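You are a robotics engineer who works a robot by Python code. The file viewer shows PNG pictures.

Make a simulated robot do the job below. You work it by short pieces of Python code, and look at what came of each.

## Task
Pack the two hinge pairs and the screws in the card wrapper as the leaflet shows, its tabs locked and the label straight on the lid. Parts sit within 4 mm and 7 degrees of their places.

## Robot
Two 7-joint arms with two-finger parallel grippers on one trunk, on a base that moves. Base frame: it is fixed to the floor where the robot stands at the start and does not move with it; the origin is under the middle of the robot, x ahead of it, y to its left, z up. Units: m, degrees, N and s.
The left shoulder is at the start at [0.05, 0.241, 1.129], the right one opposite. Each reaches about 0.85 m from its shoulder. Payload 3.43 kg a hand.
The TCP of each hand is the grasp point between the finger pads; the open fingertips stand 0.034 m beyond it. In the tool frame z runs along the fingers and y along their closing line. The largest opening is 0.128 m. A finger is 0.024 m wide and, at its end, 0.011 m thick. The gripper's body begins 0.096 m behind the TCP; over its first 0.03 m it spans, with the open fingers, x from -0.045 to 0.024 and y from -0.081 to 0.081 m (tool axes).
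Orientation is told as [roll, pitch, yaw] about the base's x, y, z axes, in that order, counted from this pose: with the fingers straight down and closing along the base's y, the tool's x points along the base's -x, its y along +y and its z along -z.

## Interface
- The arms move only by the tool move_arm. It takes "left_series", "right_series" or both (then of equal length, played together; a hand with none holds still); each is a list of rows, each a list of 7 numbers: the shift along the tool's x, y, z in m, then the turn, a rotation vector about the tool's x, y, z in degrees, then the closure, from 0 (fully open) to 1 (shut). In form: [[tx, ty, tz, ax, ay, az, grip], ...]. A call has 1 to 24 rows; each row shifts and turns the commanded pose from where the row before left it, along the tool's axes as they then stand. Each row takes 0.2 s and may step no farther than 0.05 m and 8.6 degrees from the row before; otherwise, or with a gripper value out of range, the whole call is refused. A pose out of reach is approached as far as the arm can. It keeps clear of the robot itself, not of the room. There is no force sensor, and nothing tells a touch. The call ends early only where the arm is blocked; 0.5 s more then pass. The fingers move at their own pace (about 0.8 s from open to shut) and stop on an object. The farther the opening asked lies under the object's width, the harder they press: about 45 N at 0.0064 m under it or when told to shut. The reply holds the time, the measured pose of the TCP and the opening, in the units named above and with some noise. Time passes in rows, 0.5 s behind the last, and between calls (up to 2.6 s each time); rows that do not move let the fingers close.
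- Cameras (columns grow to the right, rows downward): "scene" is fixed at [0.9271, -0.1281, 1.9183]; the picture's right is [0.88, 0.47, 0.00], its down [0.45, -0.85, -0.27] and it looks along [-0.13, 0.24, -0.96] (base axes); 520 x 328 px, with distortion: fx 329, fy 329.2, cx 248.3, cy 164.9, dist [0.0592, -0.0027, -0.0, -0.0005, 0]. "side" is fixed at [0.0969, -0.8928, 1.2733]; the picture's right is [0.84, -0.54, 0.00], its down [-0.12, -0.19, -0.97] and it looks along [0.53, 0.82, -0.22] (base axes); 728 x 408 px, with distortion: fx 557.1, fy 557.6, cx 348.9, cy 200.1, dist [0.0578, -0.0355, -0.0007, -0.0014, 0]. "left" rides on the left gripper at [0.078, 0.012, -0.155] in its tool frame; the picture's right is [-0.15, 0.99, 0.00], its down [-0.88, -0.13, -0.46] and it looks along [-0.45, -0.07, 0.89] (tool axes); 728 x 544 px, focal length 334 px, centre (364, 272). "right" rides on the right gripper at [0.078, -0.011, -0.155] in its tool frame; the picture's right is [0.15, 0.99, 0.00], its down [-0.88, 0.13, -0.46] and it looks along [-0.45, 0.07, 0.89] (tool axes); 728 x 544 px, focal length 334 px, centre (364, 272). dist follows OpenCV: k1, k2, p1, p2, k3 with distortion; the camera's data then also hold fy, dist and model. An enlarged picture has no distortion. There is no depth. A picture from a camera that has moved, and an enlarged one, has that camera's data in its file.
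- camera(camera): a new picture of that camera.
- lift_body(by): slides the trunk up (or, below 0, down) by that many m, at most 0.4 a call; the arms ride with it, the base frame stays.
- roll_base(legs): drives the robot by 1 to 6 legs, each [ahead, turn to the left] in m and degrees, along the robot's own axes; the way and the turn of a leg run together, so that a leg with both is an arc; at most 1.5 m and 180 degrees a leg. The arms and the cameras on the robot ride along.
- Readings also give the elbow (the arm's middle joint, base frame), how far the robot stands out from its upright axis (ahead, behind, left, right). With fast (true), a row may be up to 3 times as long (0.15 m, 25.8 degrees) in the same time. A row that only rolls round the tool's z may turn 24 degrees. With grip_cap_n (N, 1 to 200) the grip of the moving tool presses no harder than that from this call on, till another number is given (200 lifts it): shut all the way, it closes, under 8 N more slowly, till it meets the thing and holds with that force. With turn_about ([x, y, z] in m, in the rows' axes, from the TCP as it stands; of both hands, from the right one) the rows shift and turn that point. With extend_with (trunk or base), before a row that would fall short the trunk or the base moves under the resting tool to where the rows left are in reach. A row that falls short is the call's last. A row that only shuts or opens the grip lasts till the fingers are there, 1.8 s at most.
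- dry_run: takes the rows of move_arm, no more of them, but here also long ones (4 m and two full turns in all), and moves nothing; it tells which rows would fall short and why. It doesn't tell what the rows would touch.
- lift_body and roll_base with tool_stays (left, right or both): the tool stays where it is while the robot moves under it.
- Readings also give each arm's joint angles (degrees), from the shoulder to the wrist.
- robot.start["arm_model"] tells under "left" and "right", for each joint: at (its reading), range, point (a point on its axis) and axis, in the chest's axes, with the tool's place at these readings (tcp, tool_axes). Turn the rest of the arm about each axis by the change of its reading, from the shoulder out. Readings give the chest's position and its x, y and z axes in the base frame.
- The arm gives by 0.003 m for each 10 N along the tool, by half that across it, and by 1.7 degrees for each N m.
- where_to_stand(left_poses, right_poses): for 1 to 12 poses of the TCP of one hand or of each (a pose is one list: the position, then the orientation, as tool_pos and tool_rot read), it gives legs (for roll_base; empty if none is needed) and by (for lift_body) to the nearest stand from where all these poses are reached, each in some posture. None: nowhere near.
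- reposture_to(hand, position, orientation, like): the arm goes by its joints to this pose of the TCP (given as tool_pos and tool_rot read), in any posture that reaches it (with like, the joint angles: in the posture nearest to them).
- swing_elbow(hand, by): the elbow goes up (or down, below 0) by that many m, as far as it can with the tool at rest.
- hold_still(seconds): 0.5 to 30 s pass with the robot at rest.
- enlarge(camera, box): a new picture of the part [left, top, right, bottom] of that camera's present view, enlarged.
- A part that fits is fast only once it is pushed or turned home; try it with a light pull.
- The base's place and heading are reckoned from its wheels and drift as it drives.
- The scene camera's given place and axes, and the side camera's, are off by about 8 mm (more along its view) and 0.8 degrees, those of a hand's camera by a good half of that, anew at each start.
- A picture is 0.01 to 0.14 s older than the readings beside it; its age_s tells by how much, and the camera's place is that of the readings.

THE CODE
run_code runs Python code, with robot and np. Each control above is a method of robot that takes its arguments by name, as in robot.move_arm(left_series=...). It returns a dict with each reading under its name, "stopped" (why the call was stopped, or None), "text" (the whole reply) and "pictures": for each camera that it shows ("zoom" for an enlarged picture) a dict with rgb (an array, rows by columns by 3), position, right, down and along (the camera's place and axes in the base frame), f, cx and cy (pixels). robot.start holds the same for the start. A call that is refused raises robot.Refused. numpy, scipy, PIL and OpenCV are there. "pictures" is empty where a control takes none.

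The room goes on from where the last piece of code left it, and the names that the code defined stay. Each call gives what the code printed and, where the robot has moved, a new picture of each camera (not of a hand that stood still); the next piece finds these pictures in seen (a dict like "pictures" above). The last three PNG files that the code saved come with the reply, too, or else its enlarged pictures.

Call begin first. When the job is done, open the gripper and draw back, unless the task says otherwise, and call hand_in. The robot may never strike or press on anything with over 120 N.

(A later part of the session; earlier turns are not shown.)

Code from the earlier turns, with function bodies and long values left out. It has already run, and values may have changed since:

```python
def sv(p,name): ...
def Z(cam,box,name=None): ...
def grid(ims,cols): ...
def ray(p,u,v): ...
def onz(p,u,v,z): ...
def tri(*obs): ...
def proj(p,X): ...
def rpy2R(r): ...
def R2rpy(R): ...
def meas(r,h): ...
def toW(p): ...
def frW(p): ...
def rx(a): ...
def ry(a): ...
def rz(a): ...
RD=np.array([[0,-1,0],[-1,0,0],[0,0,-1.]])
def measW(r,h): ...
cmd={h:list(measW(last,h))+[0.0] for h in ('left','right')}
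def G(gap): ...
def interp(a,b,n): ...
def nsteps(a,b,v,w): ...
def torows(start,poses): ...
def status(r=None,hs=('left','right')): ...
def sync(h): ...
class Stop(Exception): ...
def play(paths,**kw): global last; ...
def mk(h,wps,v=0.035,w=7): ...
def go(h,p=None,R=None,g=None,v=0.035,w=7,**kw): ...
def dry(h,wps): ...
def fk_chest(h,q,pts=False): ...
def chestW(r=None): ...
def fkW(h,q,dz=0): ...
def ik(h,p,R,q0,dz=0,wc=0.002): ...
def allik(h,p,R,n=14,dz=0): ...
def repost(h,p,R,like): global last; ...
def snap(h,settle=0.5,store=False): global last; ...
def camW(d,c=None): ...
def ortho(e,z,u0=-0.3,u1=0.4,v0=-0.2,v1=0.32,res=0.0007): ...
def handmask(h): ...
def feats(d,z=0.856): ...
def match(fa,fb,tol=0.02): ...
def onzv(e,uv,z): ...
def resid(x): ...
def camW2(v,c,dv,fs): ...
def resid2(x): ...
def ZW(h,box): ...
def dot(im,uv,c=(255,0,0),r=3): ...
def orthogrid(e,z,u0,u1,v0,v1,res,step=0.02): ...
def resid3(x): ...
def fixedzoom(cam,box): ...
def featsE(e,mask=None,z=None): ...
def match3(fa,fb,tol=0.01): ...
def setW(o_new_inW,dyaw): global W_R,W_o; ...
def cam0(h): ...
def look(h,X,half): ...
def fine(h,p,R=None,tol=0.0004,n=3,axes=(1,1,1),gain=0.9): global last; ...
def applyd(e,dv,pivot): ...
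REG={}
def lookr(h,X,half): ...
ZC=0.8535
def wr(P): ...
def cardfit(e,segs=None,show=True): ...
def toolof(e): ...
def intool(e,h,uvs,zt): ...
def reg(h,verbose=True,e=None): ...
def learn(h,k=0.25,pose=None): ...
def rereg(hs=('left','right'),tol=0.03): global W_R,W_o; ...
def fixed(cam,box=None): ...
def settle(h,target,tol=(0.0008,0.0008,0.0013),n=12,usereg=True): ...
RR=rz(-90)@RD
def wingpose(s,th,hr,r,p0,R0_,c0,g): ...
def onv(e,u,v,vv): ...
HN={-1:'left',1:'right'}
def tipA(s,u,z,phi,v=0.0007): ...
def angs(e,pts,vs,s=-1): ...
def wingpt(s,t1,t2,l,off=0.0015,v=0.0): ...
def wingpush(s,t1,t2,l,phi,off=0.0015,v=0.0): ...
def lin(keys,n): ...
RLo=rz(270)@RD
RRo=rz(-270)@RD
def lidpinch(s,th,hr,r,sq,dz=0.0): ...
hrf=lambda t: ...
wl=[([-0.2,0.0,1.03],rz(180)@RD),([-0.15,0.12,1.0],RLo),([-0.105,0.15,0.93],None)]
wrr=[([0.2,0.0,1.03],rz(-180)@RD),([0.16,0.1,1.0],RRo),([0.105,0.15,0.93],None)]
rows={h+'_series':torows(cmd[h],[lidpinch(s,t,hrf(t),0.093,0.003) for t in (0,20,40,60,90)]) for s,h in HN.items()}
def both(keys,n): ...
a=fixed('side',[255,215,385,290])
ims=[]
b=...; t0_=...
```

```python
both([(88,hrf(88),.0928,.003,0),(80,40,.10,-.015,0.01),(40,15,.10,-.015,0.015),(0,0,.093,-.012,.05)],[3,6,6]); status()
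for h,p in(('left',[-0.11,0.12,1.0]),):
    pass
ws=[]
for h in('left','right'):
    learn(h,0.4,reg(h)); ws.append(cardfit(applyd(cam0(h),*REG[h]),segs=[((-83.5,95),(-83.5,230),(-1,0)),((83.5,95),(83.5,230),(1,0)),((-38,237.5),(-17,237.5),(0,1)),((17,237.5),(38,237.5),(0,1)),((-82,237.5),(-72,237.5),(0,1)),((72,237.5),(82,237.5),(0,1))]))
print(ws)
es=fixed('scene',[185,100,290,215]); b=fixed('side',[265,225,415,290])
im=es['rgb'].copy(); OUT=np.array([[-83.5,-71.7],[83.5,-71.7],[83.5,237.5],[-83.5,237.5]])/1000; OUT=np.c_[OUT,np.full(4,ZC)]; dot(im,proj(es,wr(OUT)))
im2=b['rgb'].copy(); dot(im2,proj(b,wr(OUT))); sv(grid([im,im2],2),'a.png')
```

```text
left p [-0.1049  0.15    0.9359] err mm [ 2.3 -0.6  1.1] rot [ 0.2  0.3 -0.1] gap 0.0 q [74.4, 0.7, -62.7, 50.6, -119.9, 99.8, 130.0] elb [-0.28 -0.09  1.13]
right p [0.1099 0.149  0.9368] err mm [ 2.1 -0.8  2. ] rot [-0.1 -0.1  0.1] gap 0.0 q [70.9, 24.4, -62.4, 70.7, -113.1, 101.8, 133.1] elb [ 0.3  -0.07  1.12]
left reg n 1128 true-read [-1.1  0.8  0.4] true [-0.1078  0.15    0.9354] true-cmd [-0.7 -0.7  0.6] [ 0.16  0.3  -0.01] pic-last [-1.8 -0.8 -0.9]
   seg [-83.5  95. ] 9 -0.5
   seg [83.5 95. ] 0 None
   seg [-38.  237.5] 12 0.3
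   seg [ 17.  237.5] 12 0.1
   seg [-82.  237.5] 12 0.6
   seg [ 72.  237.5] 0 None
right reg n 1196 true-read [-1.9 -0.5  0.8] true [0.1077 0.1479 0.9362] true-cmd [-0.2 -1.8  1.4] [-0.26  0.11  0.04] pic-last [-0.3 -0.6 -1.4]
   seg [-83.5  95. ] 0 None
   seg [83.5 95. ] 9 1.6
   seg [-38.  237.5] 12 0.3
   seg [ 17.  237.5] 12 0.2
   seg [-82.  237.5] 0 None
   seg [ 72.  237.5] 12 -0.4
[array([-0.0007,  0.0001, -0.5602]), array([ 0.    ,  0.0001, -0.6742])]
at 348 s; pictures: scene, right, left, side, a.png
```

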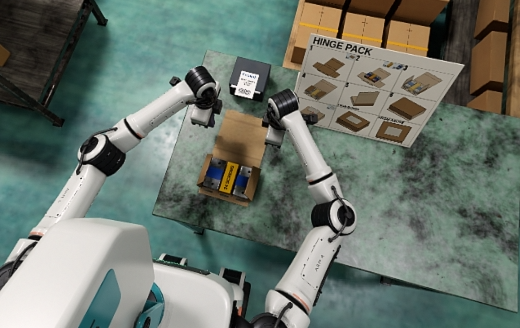

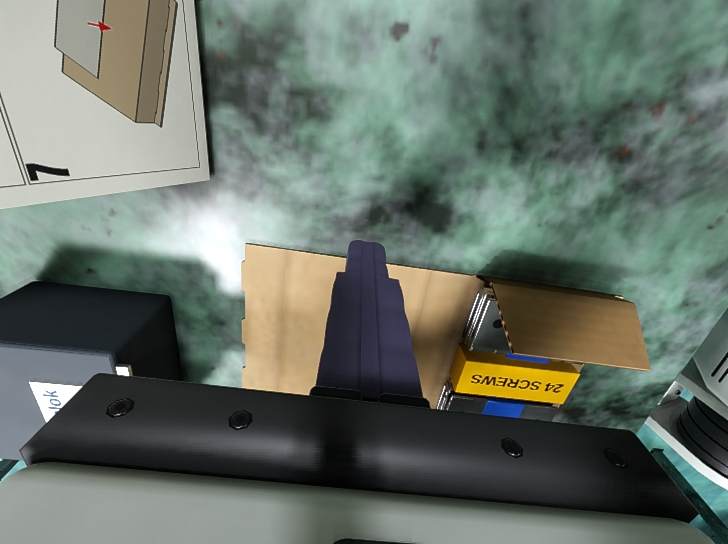

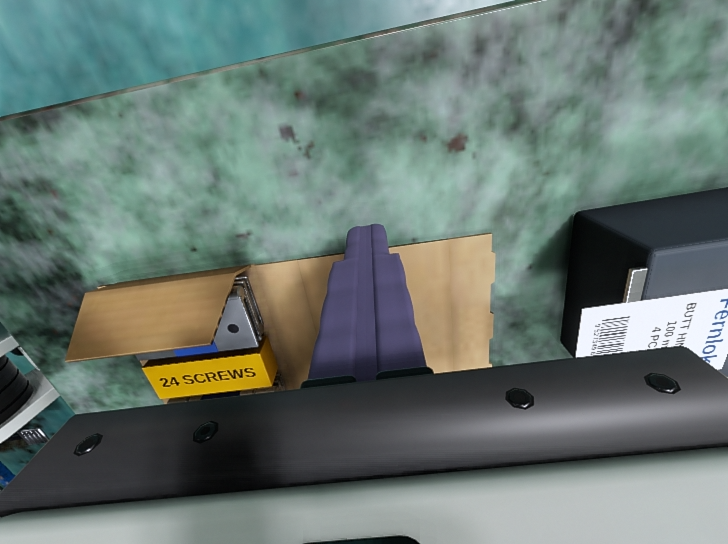

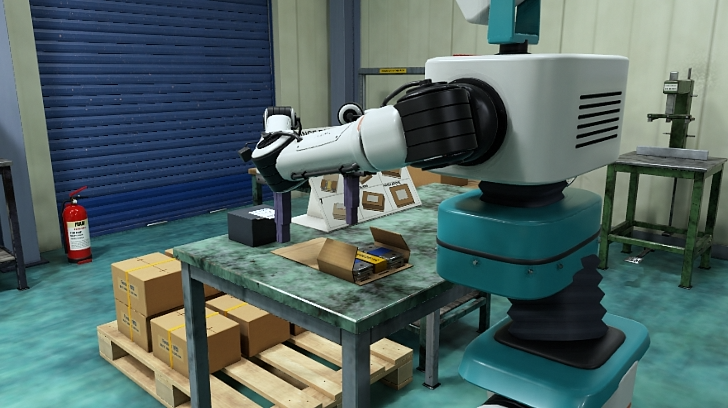

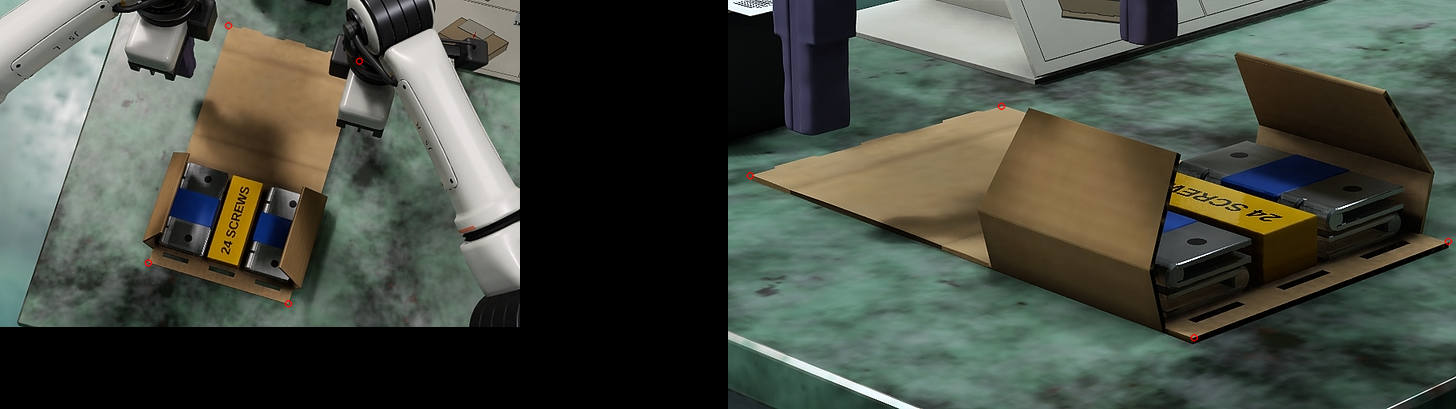

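```python
WOFF=np.array([-0.0004,0.0001,-0.6])
for h in('left','right'):
    last=robot.swing_elbow(hand=h,by=0.12)
status()
both([(0,0,.093,-.012,.05),(0,0,.093,-.008,.02)],[2])
for h in('left','right'): learn(h,0.4,reg(h))
both([(0,0,.093,-.008,.02),(0,0,.093,-.006,.008)],[2])
for h in('left','right'): learn(h,0.3,reg(h))
both([(0,0,.093,-.006,.008),(0,0,.093,-.005,-.0015),(0,0,.093,.005,-.0015)],[3,4]); status()
for h in('left','right'): reg(h)
def lidflat():
    e=fixed('side'); uv=proj(e,wr([-0.072,0.222,ZC]))[0]; c=e['rgb'][int(uv[1]),int(uv[0])].astype(int); return c[0]-c[2]>35
print('flat',lidflat())
ims=[fixed('side',[245,175,415,295])['rgb']]; t0_=0; hrf=lambda t:0.25*t; dz0=-0.0015
for t in (8,16,24,32,40):
    both([(t0_,hrf(t0_),.0927,.005,dz0),(t,hrf(t),.0927,.005,0)],[3]); t0_=t; dz0=0; status()
    b=fixed('side',[245,175,415,295]); ims.append(b['rgb'])
    if t>10 and lidflat(): print('slipped'); break
sv(grid(ims,2),'a.png')
```

```text
left p [-0.1061  0.1509  0.9344] err mm [ 1.3  0.5 -0.7] rot [0.2 0.2 0. ] gap 0.0 q [100.2, -0.3, -122.0, 50.9, -61.2, 73.0, 130.5] elb [-0.28 -0.08  1.25]
right p [0.1099 0.1502 0.9336] err mm [ 2.1  1.2 -1.8] rot [0.1 0.1 0. ] gap 0.0 q [98.9, 25.7, -112.4, 70.8, -75.9, 75.5, 135.2] elb [ 0.3  -0.07  1.24]
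left reg n 543 true-read [-1.3  1.1 -0.1] true [-0.1023  0.1501  0.9042] true-cmd [ 0.1 -1.2 -0.6] [-0.25  0.16 -0.01] pic-last [-1.6 -1.  -1.5]
right reg n 878 true-read [-2.5 -0.1  0.6] true [0.105  0.1499 0.9045] true-cmd [ 0.4  0.4 -0.3] [-0.16  0.05 -0.01] pic-last [ 0.4  0.3 -1.5]
left reg n 418 true-read [-0.1 -0.1 -0.5] true [-0.1012  0.1512  0.8929] true-cmd [-0.8 -0.1  0.1] [-0.04 -0.28  0.04] pic-last [-3.   0.  -1.1]
right reg n 934 true-read [-2.2  0.4  0.8] true [0.103  0.15   0.8934] true-cmd [0.4 0.6 0.6] [-0.07  0.09 -0.02] pic-last [ 0.9 -1.8 -0.8]
left p [-0.0912  0.1521  0.8842] err mm [-1.9  0.9  0.9] rot [-0.1  0.5  0.2] gap 0.0 q [93.1, -4.9, -123.5, 43.1, -62.3, 70.5, 128.8] elb [-0.25 -0.08  1.21]
right p [0.0991 0.1502 0.8844] err mm [7.4 0.6 1.1] rot [-0.1 -0.6 -0.1] gap 0.0 q [93.0, 22.3, -113.5, 67.1, -78.5, 71.1, 135.9] elb [ 0.29 -0.06  1.21]
left reg n 358 true-read [-1.6  0.6  0. ] true [-0.094   0.1519  0.8836] true-cmd [-4.7  0.6  0.3] [-0.07  0.5   0.15] pic-last [-1.2 -0.9 -0.6]
right reg n 820 true-read [-2.   1.7  0.9] true [0.0963 0.149  0.8841] true-cmd [ 4.6 -0.5  0.8] [-0.01 -0.51 -0.16] pic-last [-0.8 -2.8 -1.2]
flat True
left p [-0.0908  0.1489  0.8972] err mm [-1.4  0.  -0.5] rot [-0.1  0.7  0.3] gap 0.0 q [96.4, -2.9, -124.0, 49.7, -63.5, 68.2, 132.9] elb [-0.26 -0.08  1.23]
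right p [0.0988 0.1481 0.8962] err mm [ 7.2  0.9 -1.5] rot [-0.  -0.7 -0.2] gap 0.0 q [95.2, 24.0, -113.9, 71.9, -80.3, 70.2, 139.1] elb [ 0.3  -0.07  1.23]
left p [-0.0916  0.1466  0.911 ] err mm [-2.2  1.5  0.7] rot [0.1 0.8 0.2] gap 0.0 q [99.5, -1.1, -124.4, 56.0, -64.8, 66.0, 136.7] elb [-0.28 -0.09  1.25]
right p [0.0977 0.143  0.9084] err mm [ 6.  -0.4 -1.9] rot [ 0.2 -1.  -0.6] gap 0.0 q [97.4, 25.5, -114.3, 76.4, -82.2, 69.5, 142.9] elb [ 0.3  -0.07  1.24]
left p [-0.0921  0.1412  0.9221] err mm [-2.6  1.7 -0.2] rot [-0.1  1.   0.3] gap 0.0 q [102.6, 0.6, -124.9, 61.9, -66.1, 64.0, 140.3] elb [-0.28 -0.09  1.27]
right p [0.0981 0.1377 0.921 ] err mm [ 6.5 -0.2 -1.3] rot [-0.  -0.8 -0.4] gap 0.0 q [99.3, 27.5, -114.4, 81.1, -83.8, 68.8, 145.7] elb [ 0.31 -0.07  1.25]
left p [-0.0914  0.1325  0.9329] err mm [-1.9  0.2 -0.7] rot [-0.   0.9  0.5] gap 0.0 q [105.8, 2.2, -125.5, 68.2, -67.9, 61.7, 144.8] elb [-0.29 -0.09  1.28]
right p [0.0975 0.1319 0.9318] err mm [ 6.   1.3 -1.8] rot [ 0.1 -1.1 -0.4] gap 0.0 q [101.5, 29.0, -114.8, 85.9, -85.9, 68.5, 149.3] elb [ 0.32 -0.08  1.26]
left p [-0.0915  0.1235  0.9446] err mm [-1.9  0.   0.7] rot [0.2 1.2 0.2] gap 0.0 q [108.8, 3.3, -126.1, 73.9, -69.7, 59.7, 148.7] elb [-0.3  -0.09  1.29]
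right p [0.0985 0.1222 0.9423] err mm [ 7.1  0.3 -1.6] rot [ 0.1 -1.   0. ] gap 0.0 q [103.4, 30.8, -115.1, 91.0, -88.3, 68.0, 152.7] elb [ 0.33 -0.08  1.26]
at 360 s; pictures: scene, right, left, side, a.png
```

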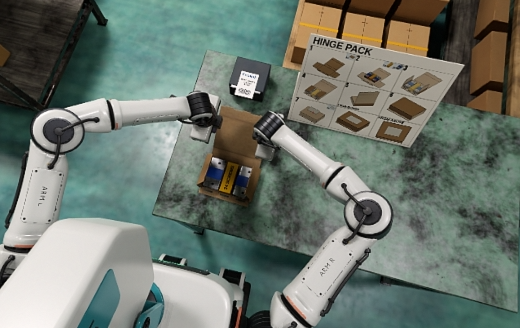

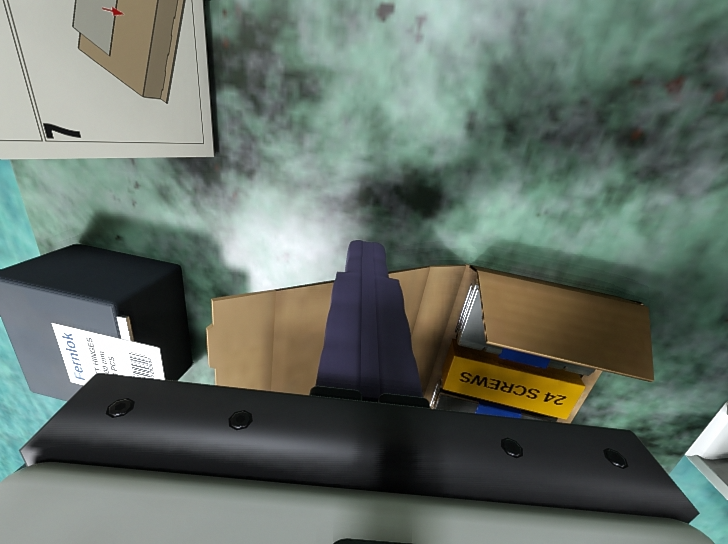

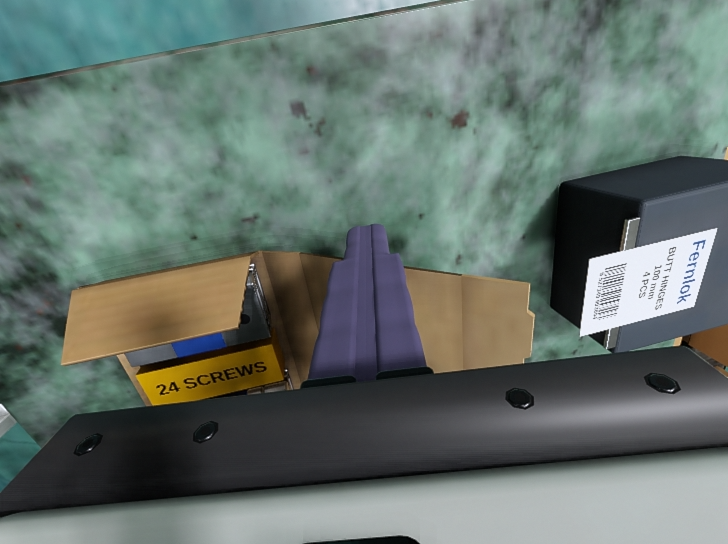

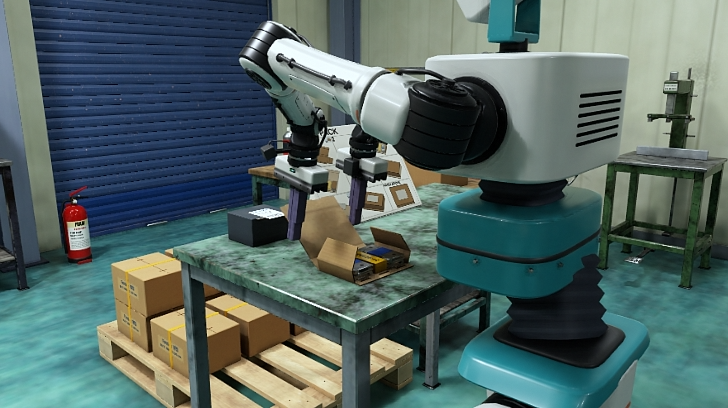

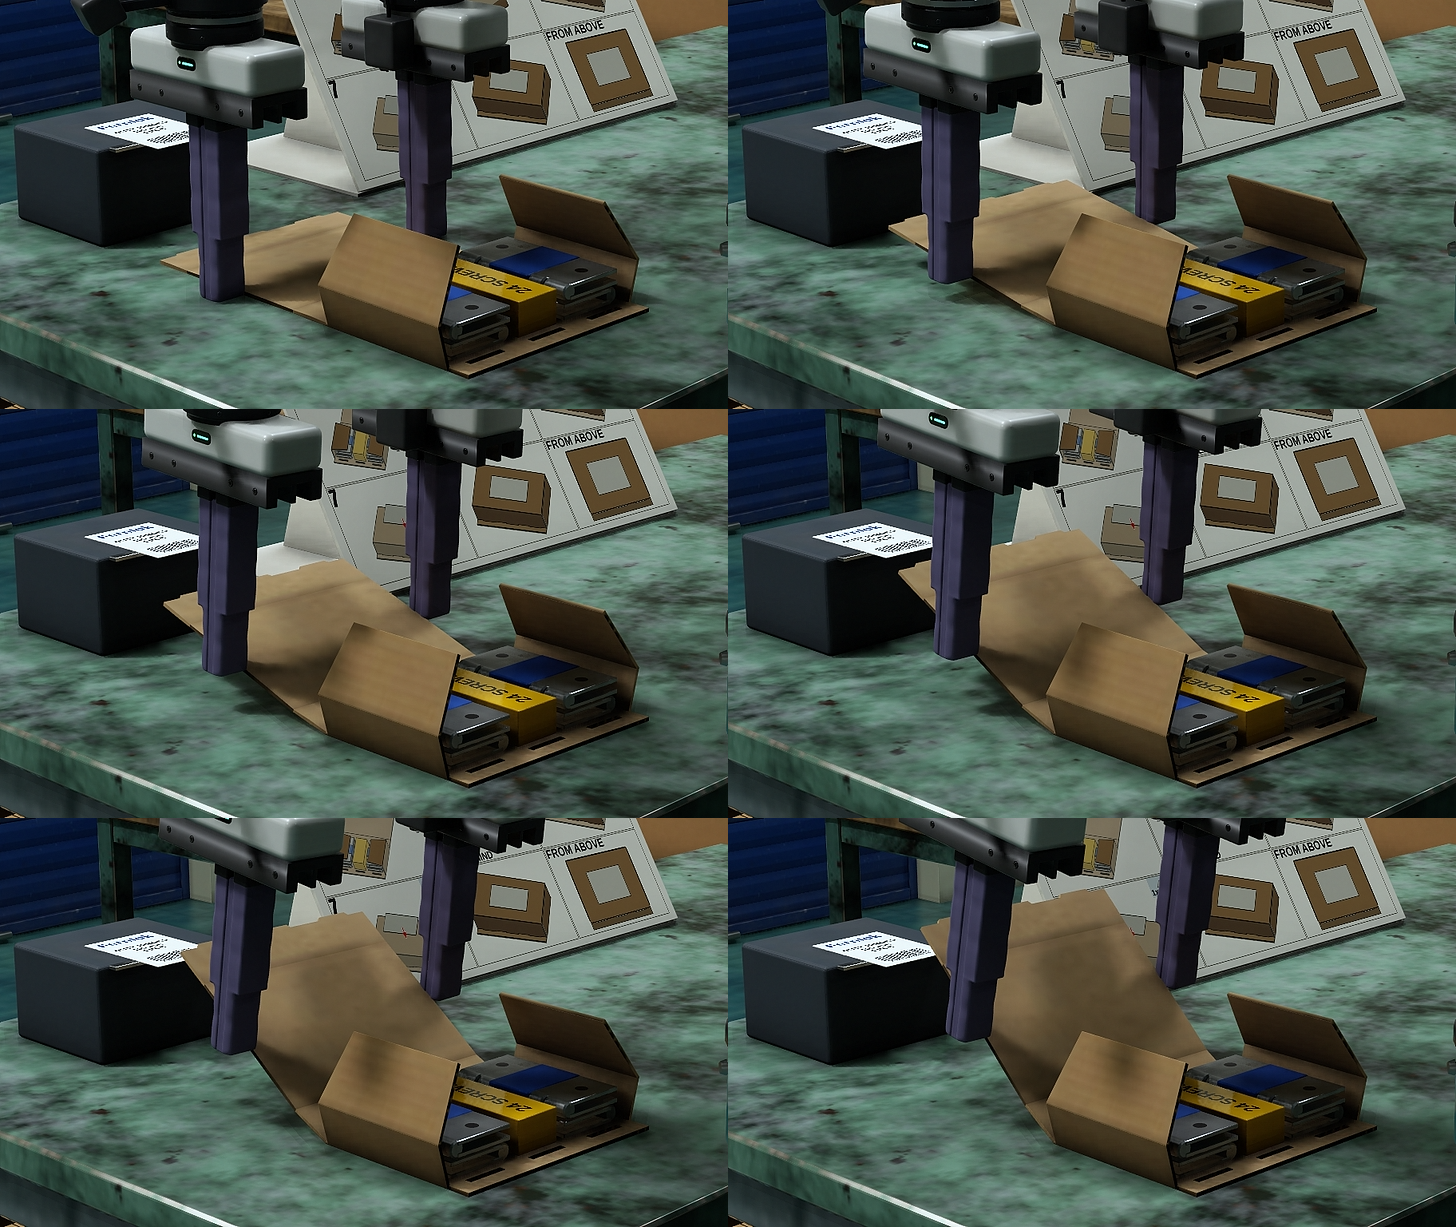

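```python
ims=[]
for t in (48,56,64,72,80,87):
    both([(t0_,hrf(t0_),.0927,.005,0),(t,hrf(t),.0927,.005,0)],[3]); t0_=t; status()
    b=fixed('side',[245,175,415,295]); ims.append(b['rgb'])
    if lidflat(): print('slipped'); break
sv(grid(ims,2),'a.png')
```

```text
left p [-0.09    0.1148  0.9544] err mm [-0.4  1.4  1.4] rot [0.2 0.9 0.4] gap 0.0 q [111.8, 4.6, -126.8, 79.9, -71.8, 57.4, 153.4] elb [-0.31 -0.1   1.31]
right p [0.0975 0.1127 0.9507] err mm [ 6.2  0.9 -2.3] rot [ 0.2 -0.9 -0.5] gap 0.0 q [105.2, 32.4, -115.4, 96.0, -90.7, 67.8, 157.0] elb [ 0.34 -0.09  1.27]
left p [-0.092   0.1029  0.9611] err mm [-2.3  0.7  0.4] rot [0.3 0.6 0.5] gap 0.0 q [115.8, 5.0, -128.9, 85.6, -72.5, 54.1, 157.7] elb [-0.31 -0.11  1.33]
right p [0.0985 0.0999 0.9594] err mm [ 7.3 -0.6 -1.3] rot [-0.  -1.1 -0.7] gap 0.0 q [107.0, 33.8, -115.6, 100.7, -92.9, 68.0, 160.8] elb [ 0.35 -0.09  1.27]
left p [-0.0912  0.0908  0.9666] err mm [-1.3  0.9 -0.2] rot [0.2 0.9 0.7] gap 0.0 q [118.6, 5.2, -129.7, 90.7, -74.9, 52.3, 162.9] elb [-0.31 -0.12  1.34]
right p [0.0975 0.0887 0.9657] err mm [ 6.3  0.5 -1.1] rot [ 0.1 -1.  -0.3] gap 0.0 q [108.5, 35.4, -115.9, 105.8, -95.7, 68.0, 164.7] elb [ 0.35 -0.1   1.28]
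left p [-0.0919  0.0778  0.9714] err mm [-1.9  1.1  0. ] rot [0.2 0.7 0.5] gap 0.0 q [121.4, 5.5, -130.6, 95.9, -77.8, 50.3, 168.2] elb [-0.31 -0.12  1.35]
right p [0.0973 0.0753 0.9695] err mm [ 6.3  0.3 -1.9] rot [ 0.3 -1.  -0.6] gap 0.0 q [110.6, 36.4, -117.3, 110.9, -98.5, 67.3, 169.6] elb [ 0.36 -0.1   1.29]
left p [-0.0914  0.0648  0.9743] err mm [-1.3  1.7  0.2] rot [0.2 0.6 0.5] gap 0.0 q [128.5, 0.9, -137.0, 101.1, -75.2, 42.0, 172.6] elb [-0.28 -0.14  1.39]
right p [0.0975 0.0633 0.9727] err mm [ 6.7  1.9 -1.4] rot [ 0.1 -0.9 -0.6] gap 0.0 q [105.9, 39.7, -110.9, 115.5, -104.0, 72.5, 172.3] elb [ 0.37 -0.11  1.27]
left p [-0.0926  0.0519  0.9748] err mm [-2.3  1.  -0.2] rot [0.2 0.8 0.5] gap 0.0 q [137.7, -8.5, -145.9, 105.4, -65.7, 29.5, 172.7] elb [-0.23 -0.17  1.42]
right p [0.0966 0.0494 0.9737] err mm [ 5.9  0.1 -1.3] rot [ 0.1 -0.7 -0.4] gap 0.0 q [93.1, 42.9, -95.9, 119.6, -111.8, 83.1, 172.5] elb [ 0.38 -0.11  1.22]
at 366 s; pictures: scene, right, left, side, a.png
```

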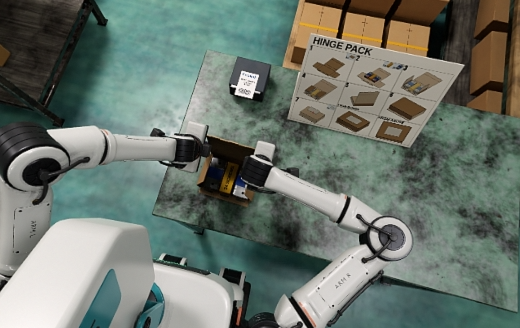

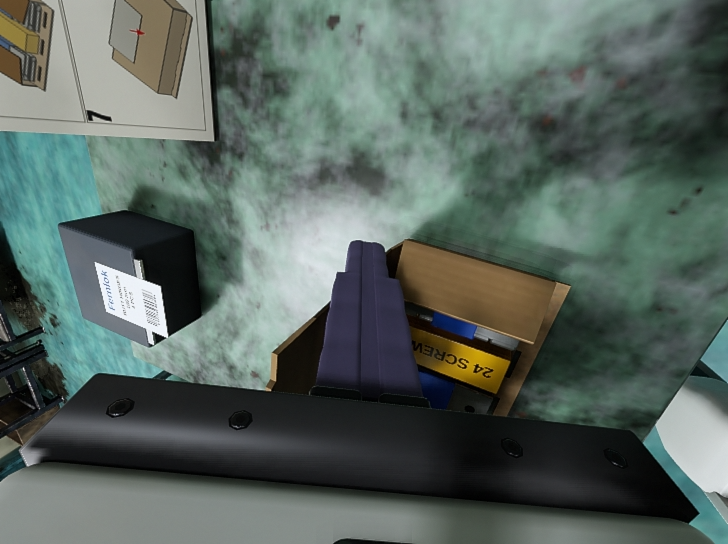

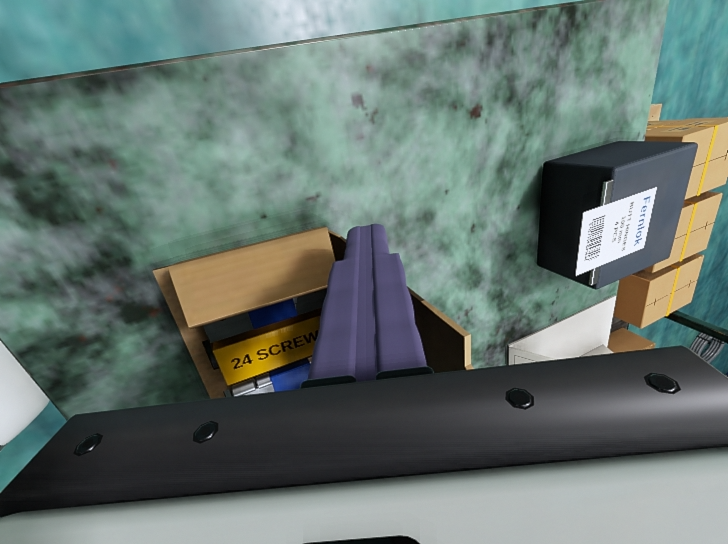

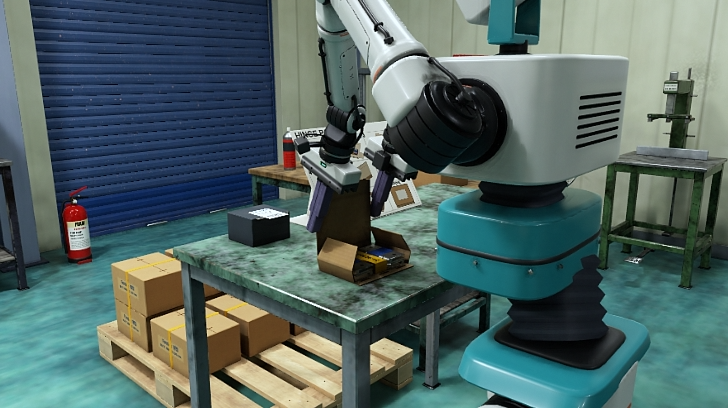

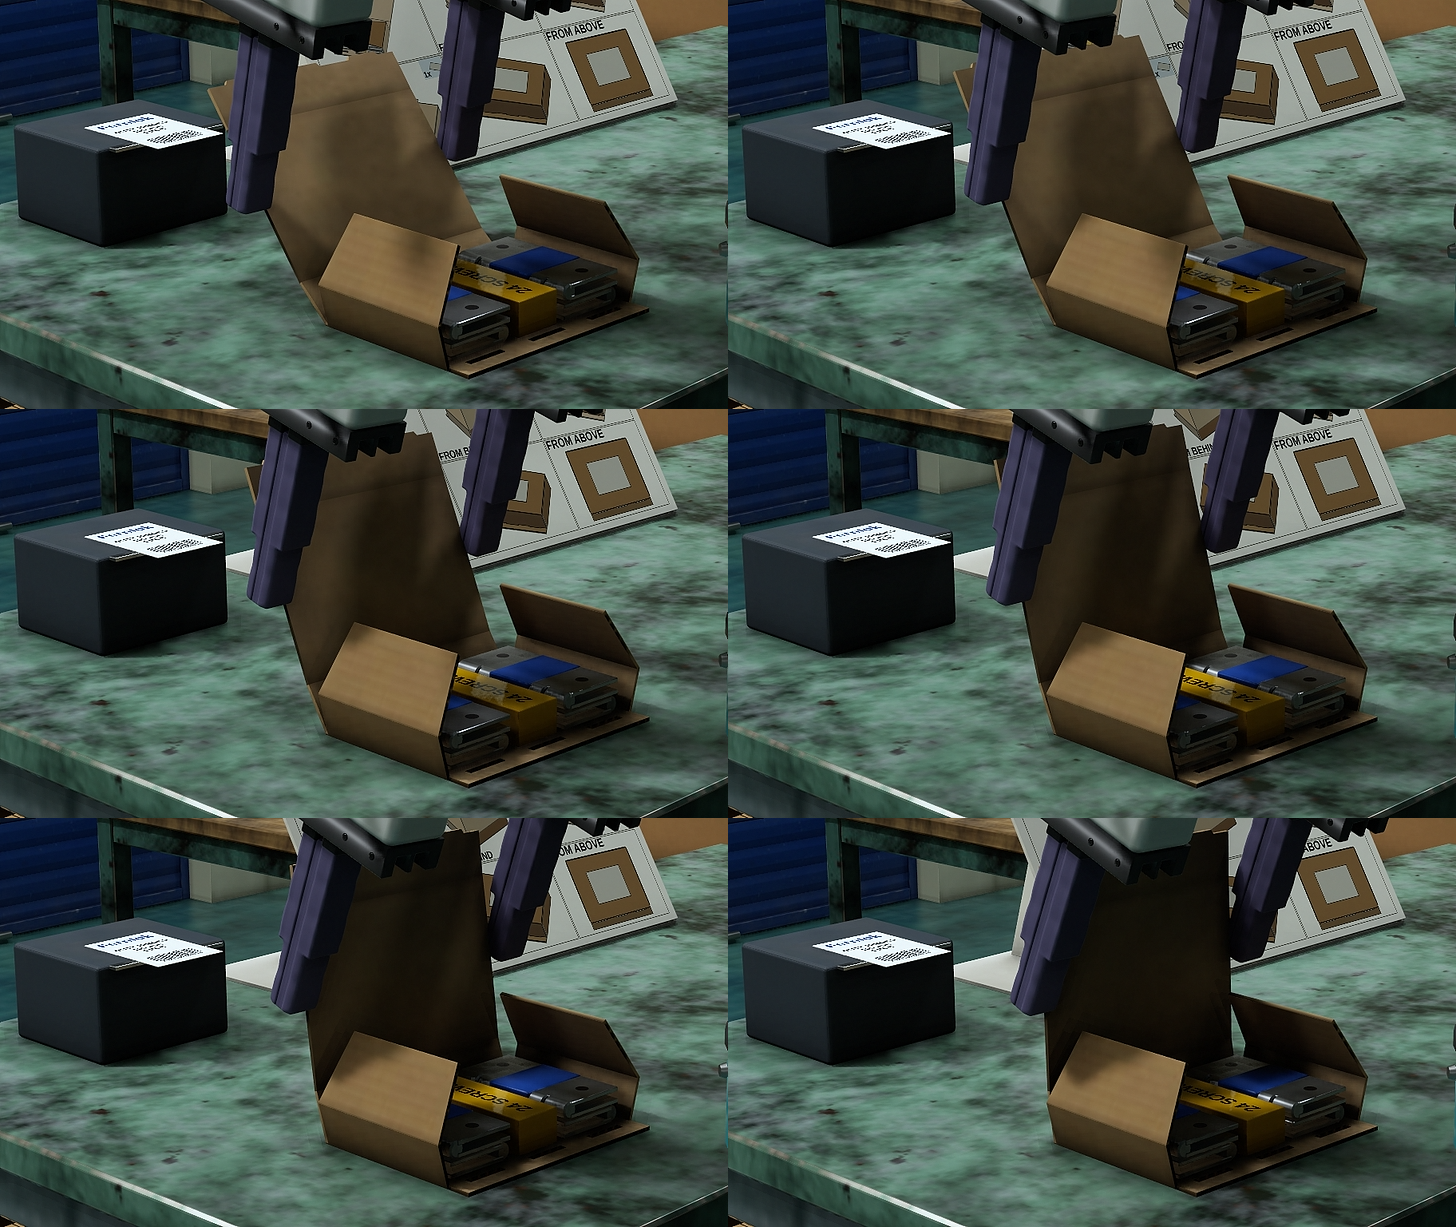

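```python
both([(87,hrf(87),.0927,.005,0),(92,18,.0927,.005,0)],[3]); status()
last=robot.hold_still(seconds=15)
a=fixed('side',[255,165,415,295])
both([(92,18,.0927,.005,0),(66,14,.0927,.005,0),(66,14,.0927,-.012,0),(66,5,.0927,-.05,0.03)],[7,4,3]); status()
last=robot.hold_still(seconds=2)
b=fixed('side',[255,165,415,295]); sv(grid([a['rgb'],b['rgb']],2),'a.png')
```

```text
left p [-0.0913  0.0461  0.976 ] err mm [-1.   1.2  0.2] rot [0.4 1.  0.3] gap 0.0 q [135.5, -5.0, -143.1, 103.5, -61.8, 34.7, 166.4] elb [-0.25 -0.16  1.41]
right p [0.0988 0.0428 0.9744] err mm [ 8.1 -0.4 -1.4] rot [ 0.6 -1.  -0.3] gap 0.0 q [93.3, 42.6, -95.1, 118.2, -107.8, 84.1, 170.7] elb [ 0.38 -0.11  1.22]
left p [-0.1408  0.0937  0.9993] err mm [ 4.1  0.1 -0.1] rot [ 0.3 -0.2 -0.2] gap 0.0 q [120.8, 10.7, -131.6, 82.9, -55.9, 60.7, 140.0] elb [-0.34 -0.12  1.35]
right p [0.1487 0.0907 0.9996] err mm [ 2.6 -0.1  0.2] rot [-0.   0.2  0. ] gap 0.0 q [94.3, 43.7, -90.9, 96.5, -90.7, 88.8, 146.2] elb [ 0.39 -0.11  1.23]
at 387 s; pictures: scene, right, left, side, a.png
```

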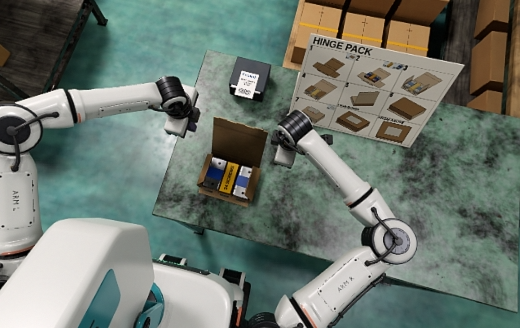

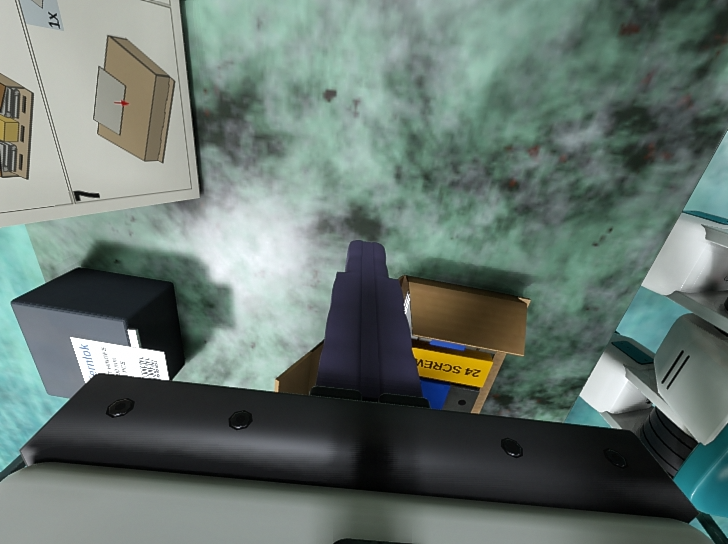

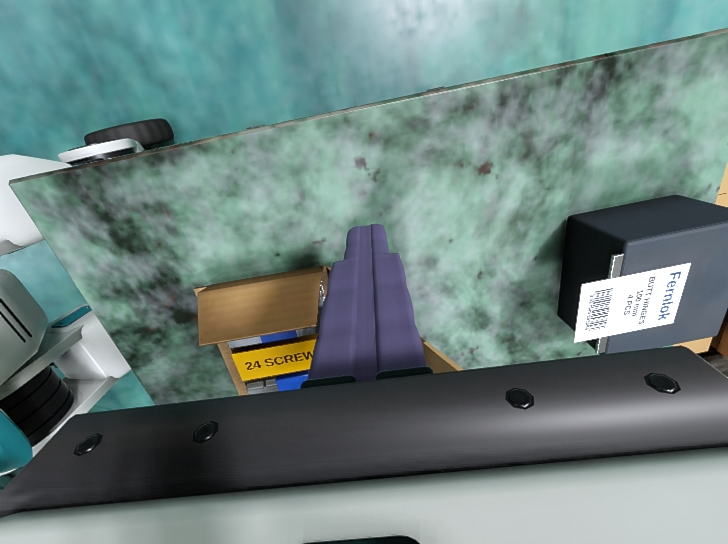

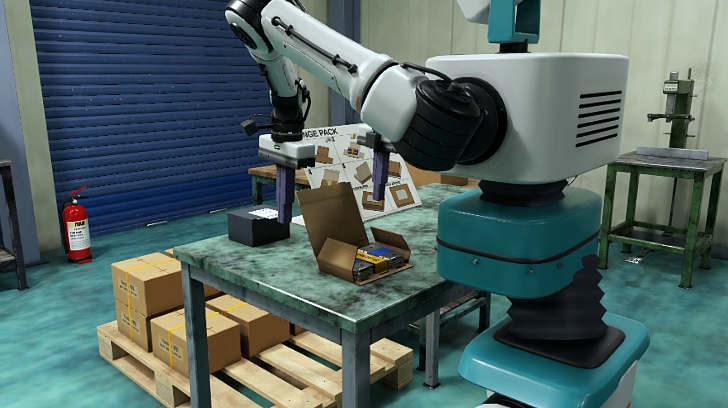

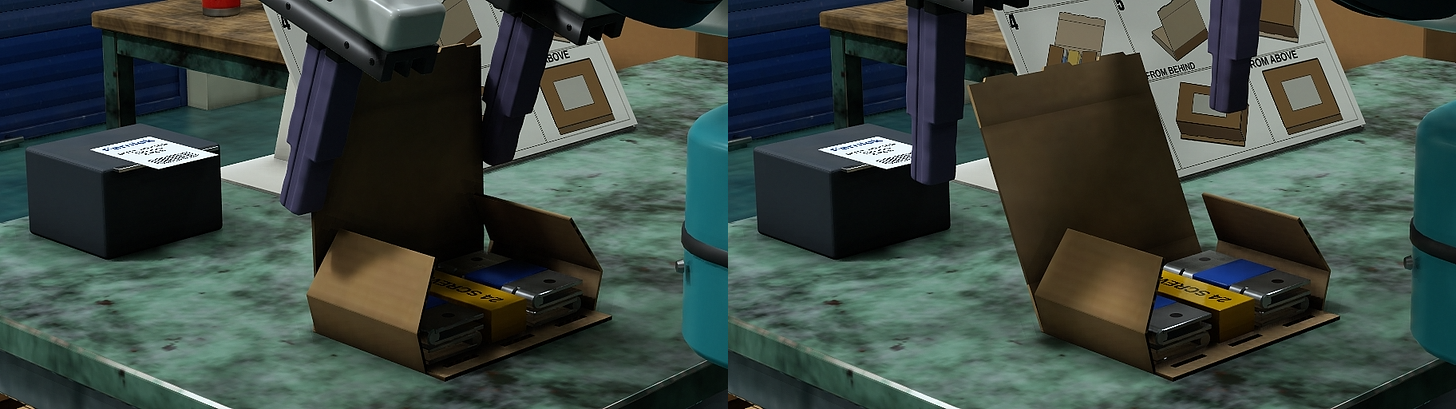

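```python
def onu(e,u,v,uu):
    o,d=ray(e,u+.5,v+.5); return o+d*(uu-o[0])/d[0]
def angsv(e,pts,uu):
    P=np.array([onu(e,*p,uu) for p in pts]); d=np.diff(P,axis=0); print(P,np.degrees(np.arctan2(d[:,2],d[:,1]))%360,np.linalg.norm(d[:,1:],axis=1))
angsv(b,[(314,331),(299,285),(240,85)],-0.083)
play({'right':mk('right',[([0.22,0.0,1.03],rz(-180)@RD),([0.15,-0.08,1.05],RR)],w=8),'left':mk('left',[([-0.22,0.05,1.05],rz(180)@RD)],w=8)})
last=robot.swing_elbow(hand='right',by=0.04); status()
learn('right',0.4,reg('right')); 
e=lookr('right',[0.0,-0.02,0.86],0.14); sv(orthogrid(e,ZC,-0.10,0.10,-0.09,0.08,0.0002,0.01),'a.png')
RH=rx(40)@RD
def hold(cl,cr,v=-0.033,t=40,base=RD):
    """left and right finger corner (u,h) in wrapper frame, h above crease axis"""
    cl=np.array(cl,float);cr=np.array(cr,float); d=cr-cl; gap=np.linalg.norm(d); roll=np.degrees(np.arctan2(d[1],d[0])); m=(cl+cr)/2
    R=rz(WOFF[2])@ry(-roll)@rx(t)@base
    return (wr([m[0]/1000,v,0.852+m[1]/1000])[0]-R@np.array([0.012,0,0.034]),R,G(min(gap,128)/1000))
hp=[hold((-80,110),(45,135)),hold((-80,57),(45,84)),hold((-48,44),(75,80)),hold((-48,44),(79,57)),hold((-49,32),(49,32)),hold((-49,36),(49,36),-0.09)]
print(dry('right',[([0.05,-0.06,1.05],rx(20)@RD)]+[x[:2] for x in hp]))
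def pushpose(v,h,t=0,u=-0.02,side=0):
    R=rz(WOFF[2])@ry(-side)@rx(t)@rz(180)@RD
    return (wr([u,v,0.852+h])[0]-R@np.array([-0.012,0,0.034]),R,cmd['left'][2])
print(dry('left',[x[:2] for x in [pushpose(0.17,0.2,10),pushpose(0.17,0.11,10),pushpose(0.06,0.105,0),pushpose(0.01,0.085,0),pushpose(-0.015,0.036,0)]]))
```

```text
[[-0.083   0.0573  0.8517]
 [-0.083   0.0722  0.8819]
 [-0.083   0.1308  1.0161]] [63.7951 66.4132] [0.0336 0.1465]
left p [-0.216   0.0505  1.0488] err mm [ 4.   0.5 -1.2] rot [0.1 0.  0. ] gap 0.0 q [120.5, 29.6, -117.8, 92.1, -63.8, 78.6, 49.9] elb [-0.43 -0.15  1.33]
right p [ 0.1522 -0.0799  1.0496] err mm [ 2.2  0.1 -0.4] rot [ 0.1 -0.3 -0.4] gap 0.0 q [110.8, 55.9, -95.0, 129.1, -73.4, 92.4, -13.1] elb [ 0.44 -0.17  1.27]
right reg n 3047 true-read [-1.1 -0.1 -0.3] true [ 0.1513 -0.0799  1.0499] true-cmd [ 1.3  0.1 -0.1] [ 0.07 -0.29 -0.42] pic-last [0.2 0.1 0.6]
right hand would fall short: row 7 (row 7: the arm would meet the robot's body; short by 0.007 m and 0.0 degrees; no clear posture reaches the last pose from here; it does with the base -0.1 m ahead and 0.0 to the left; it does with the tool turned by [-9.0, -10.0, -7.0] degrees about the base axes; with extend_with the robot looks for a place from which the rows are in reach)
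every row is in reach
at 393 s; pictures: scene, right, left, side, a.png
```

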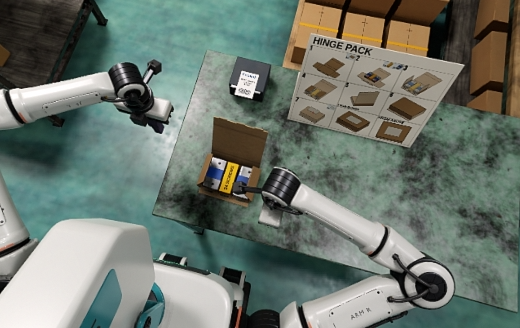

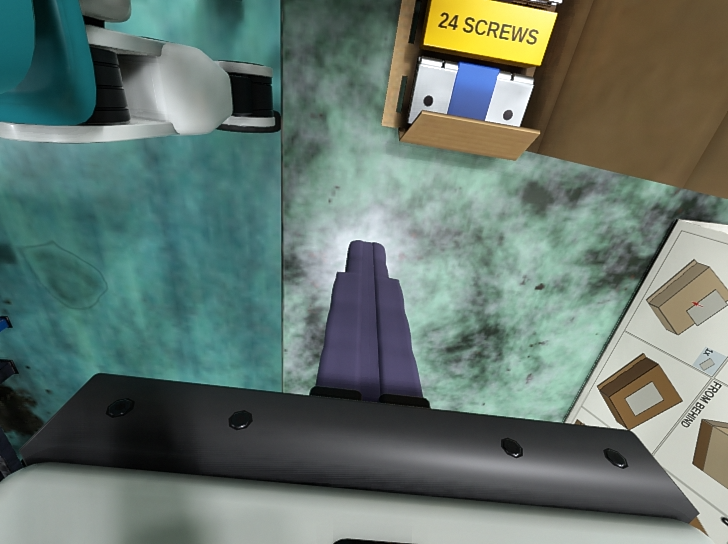

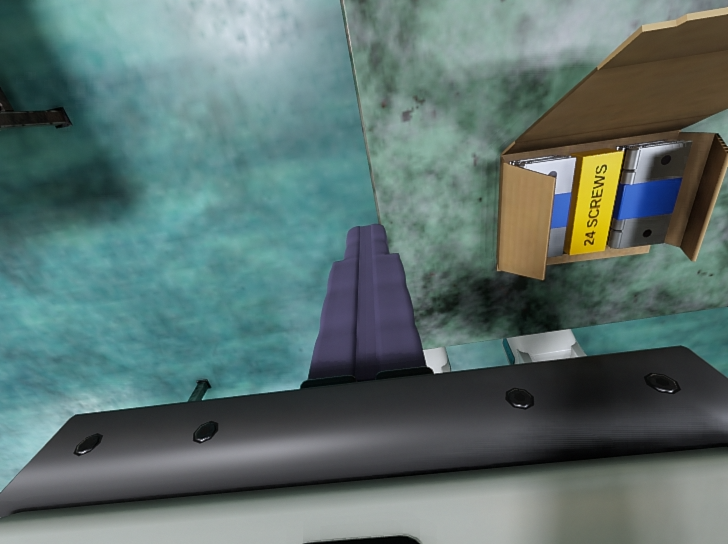

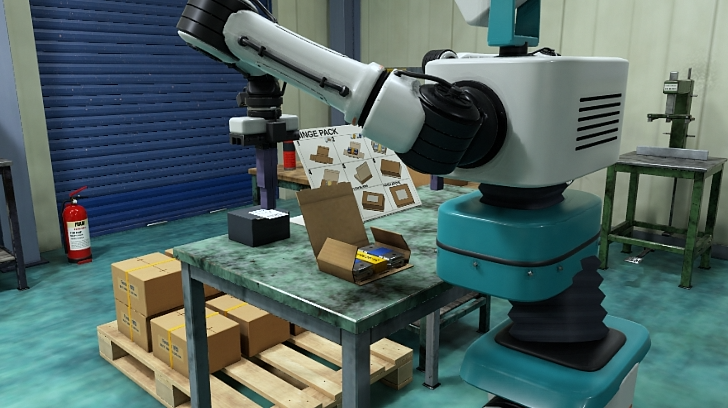

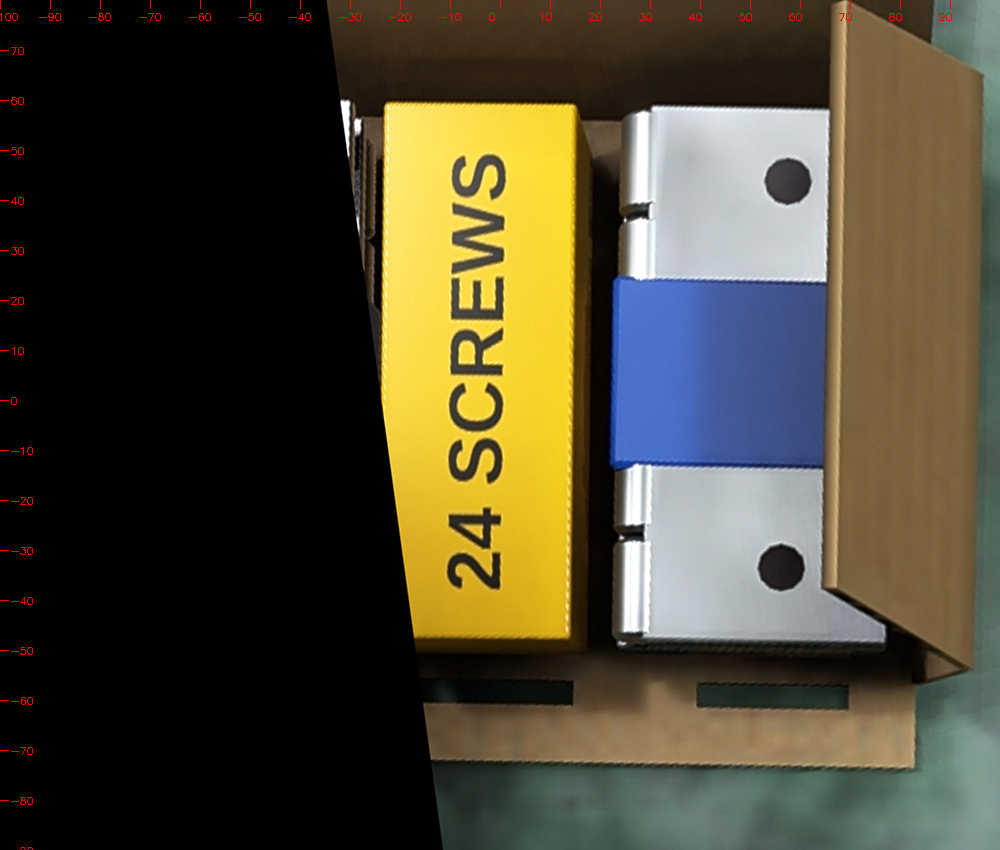

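```python
go('right',[0.2,-0.04,1.05]); go('left',[-0.2,0.05,1.07])
r=robot.roll_base(legs=[[-0.04,0]]); print(r['stopped']); last=robot.hold_still(seconds=1.5)
sync('left');sync('right'); rereg(); print(toW(last['chest position']))
go('left',[-0.27,0.03,1.07]); learn('left',0.5)
go('right',[0.1,-0.03,1.05],rz(-45)@RD,g=0,grip_cap_n=200); learn('right',0.5); go('right',[0.0,0.0,1.02],RD); learn('right',0.4,reg('right'))
e=lookr('right',[0.0,-0.01,0.86],0.13)
sv(orthogrid(e,ZC,-0.10,0.10,-0.09,0.08,0.0002,0.01),'a.png'); sv(orthogrid(e,0.8768,-0.10,0.10,-0.09,0.08,0.0002,0.01),'b.png')
```

```text
None
rereg 3353 [ 0.0016 -0.0011  0.0474] 0.4468226898929329
rereg 3454 [ 0.     -0.      0.0012] 0.4429964109280982
[-0.0334 -0.4658  1.2088]
right reg n 2181 true-read [0.5 1.3 0.5] true [-0.0011  0.0008  1.0215] true-cmd [-1.1  0.8  1.5] [ 0.01 -0.04  0.01] pic-last [-0.2 -2.  -0.6]
at 402 s; pictures: scene, right, left, side, a.png, b.png
```

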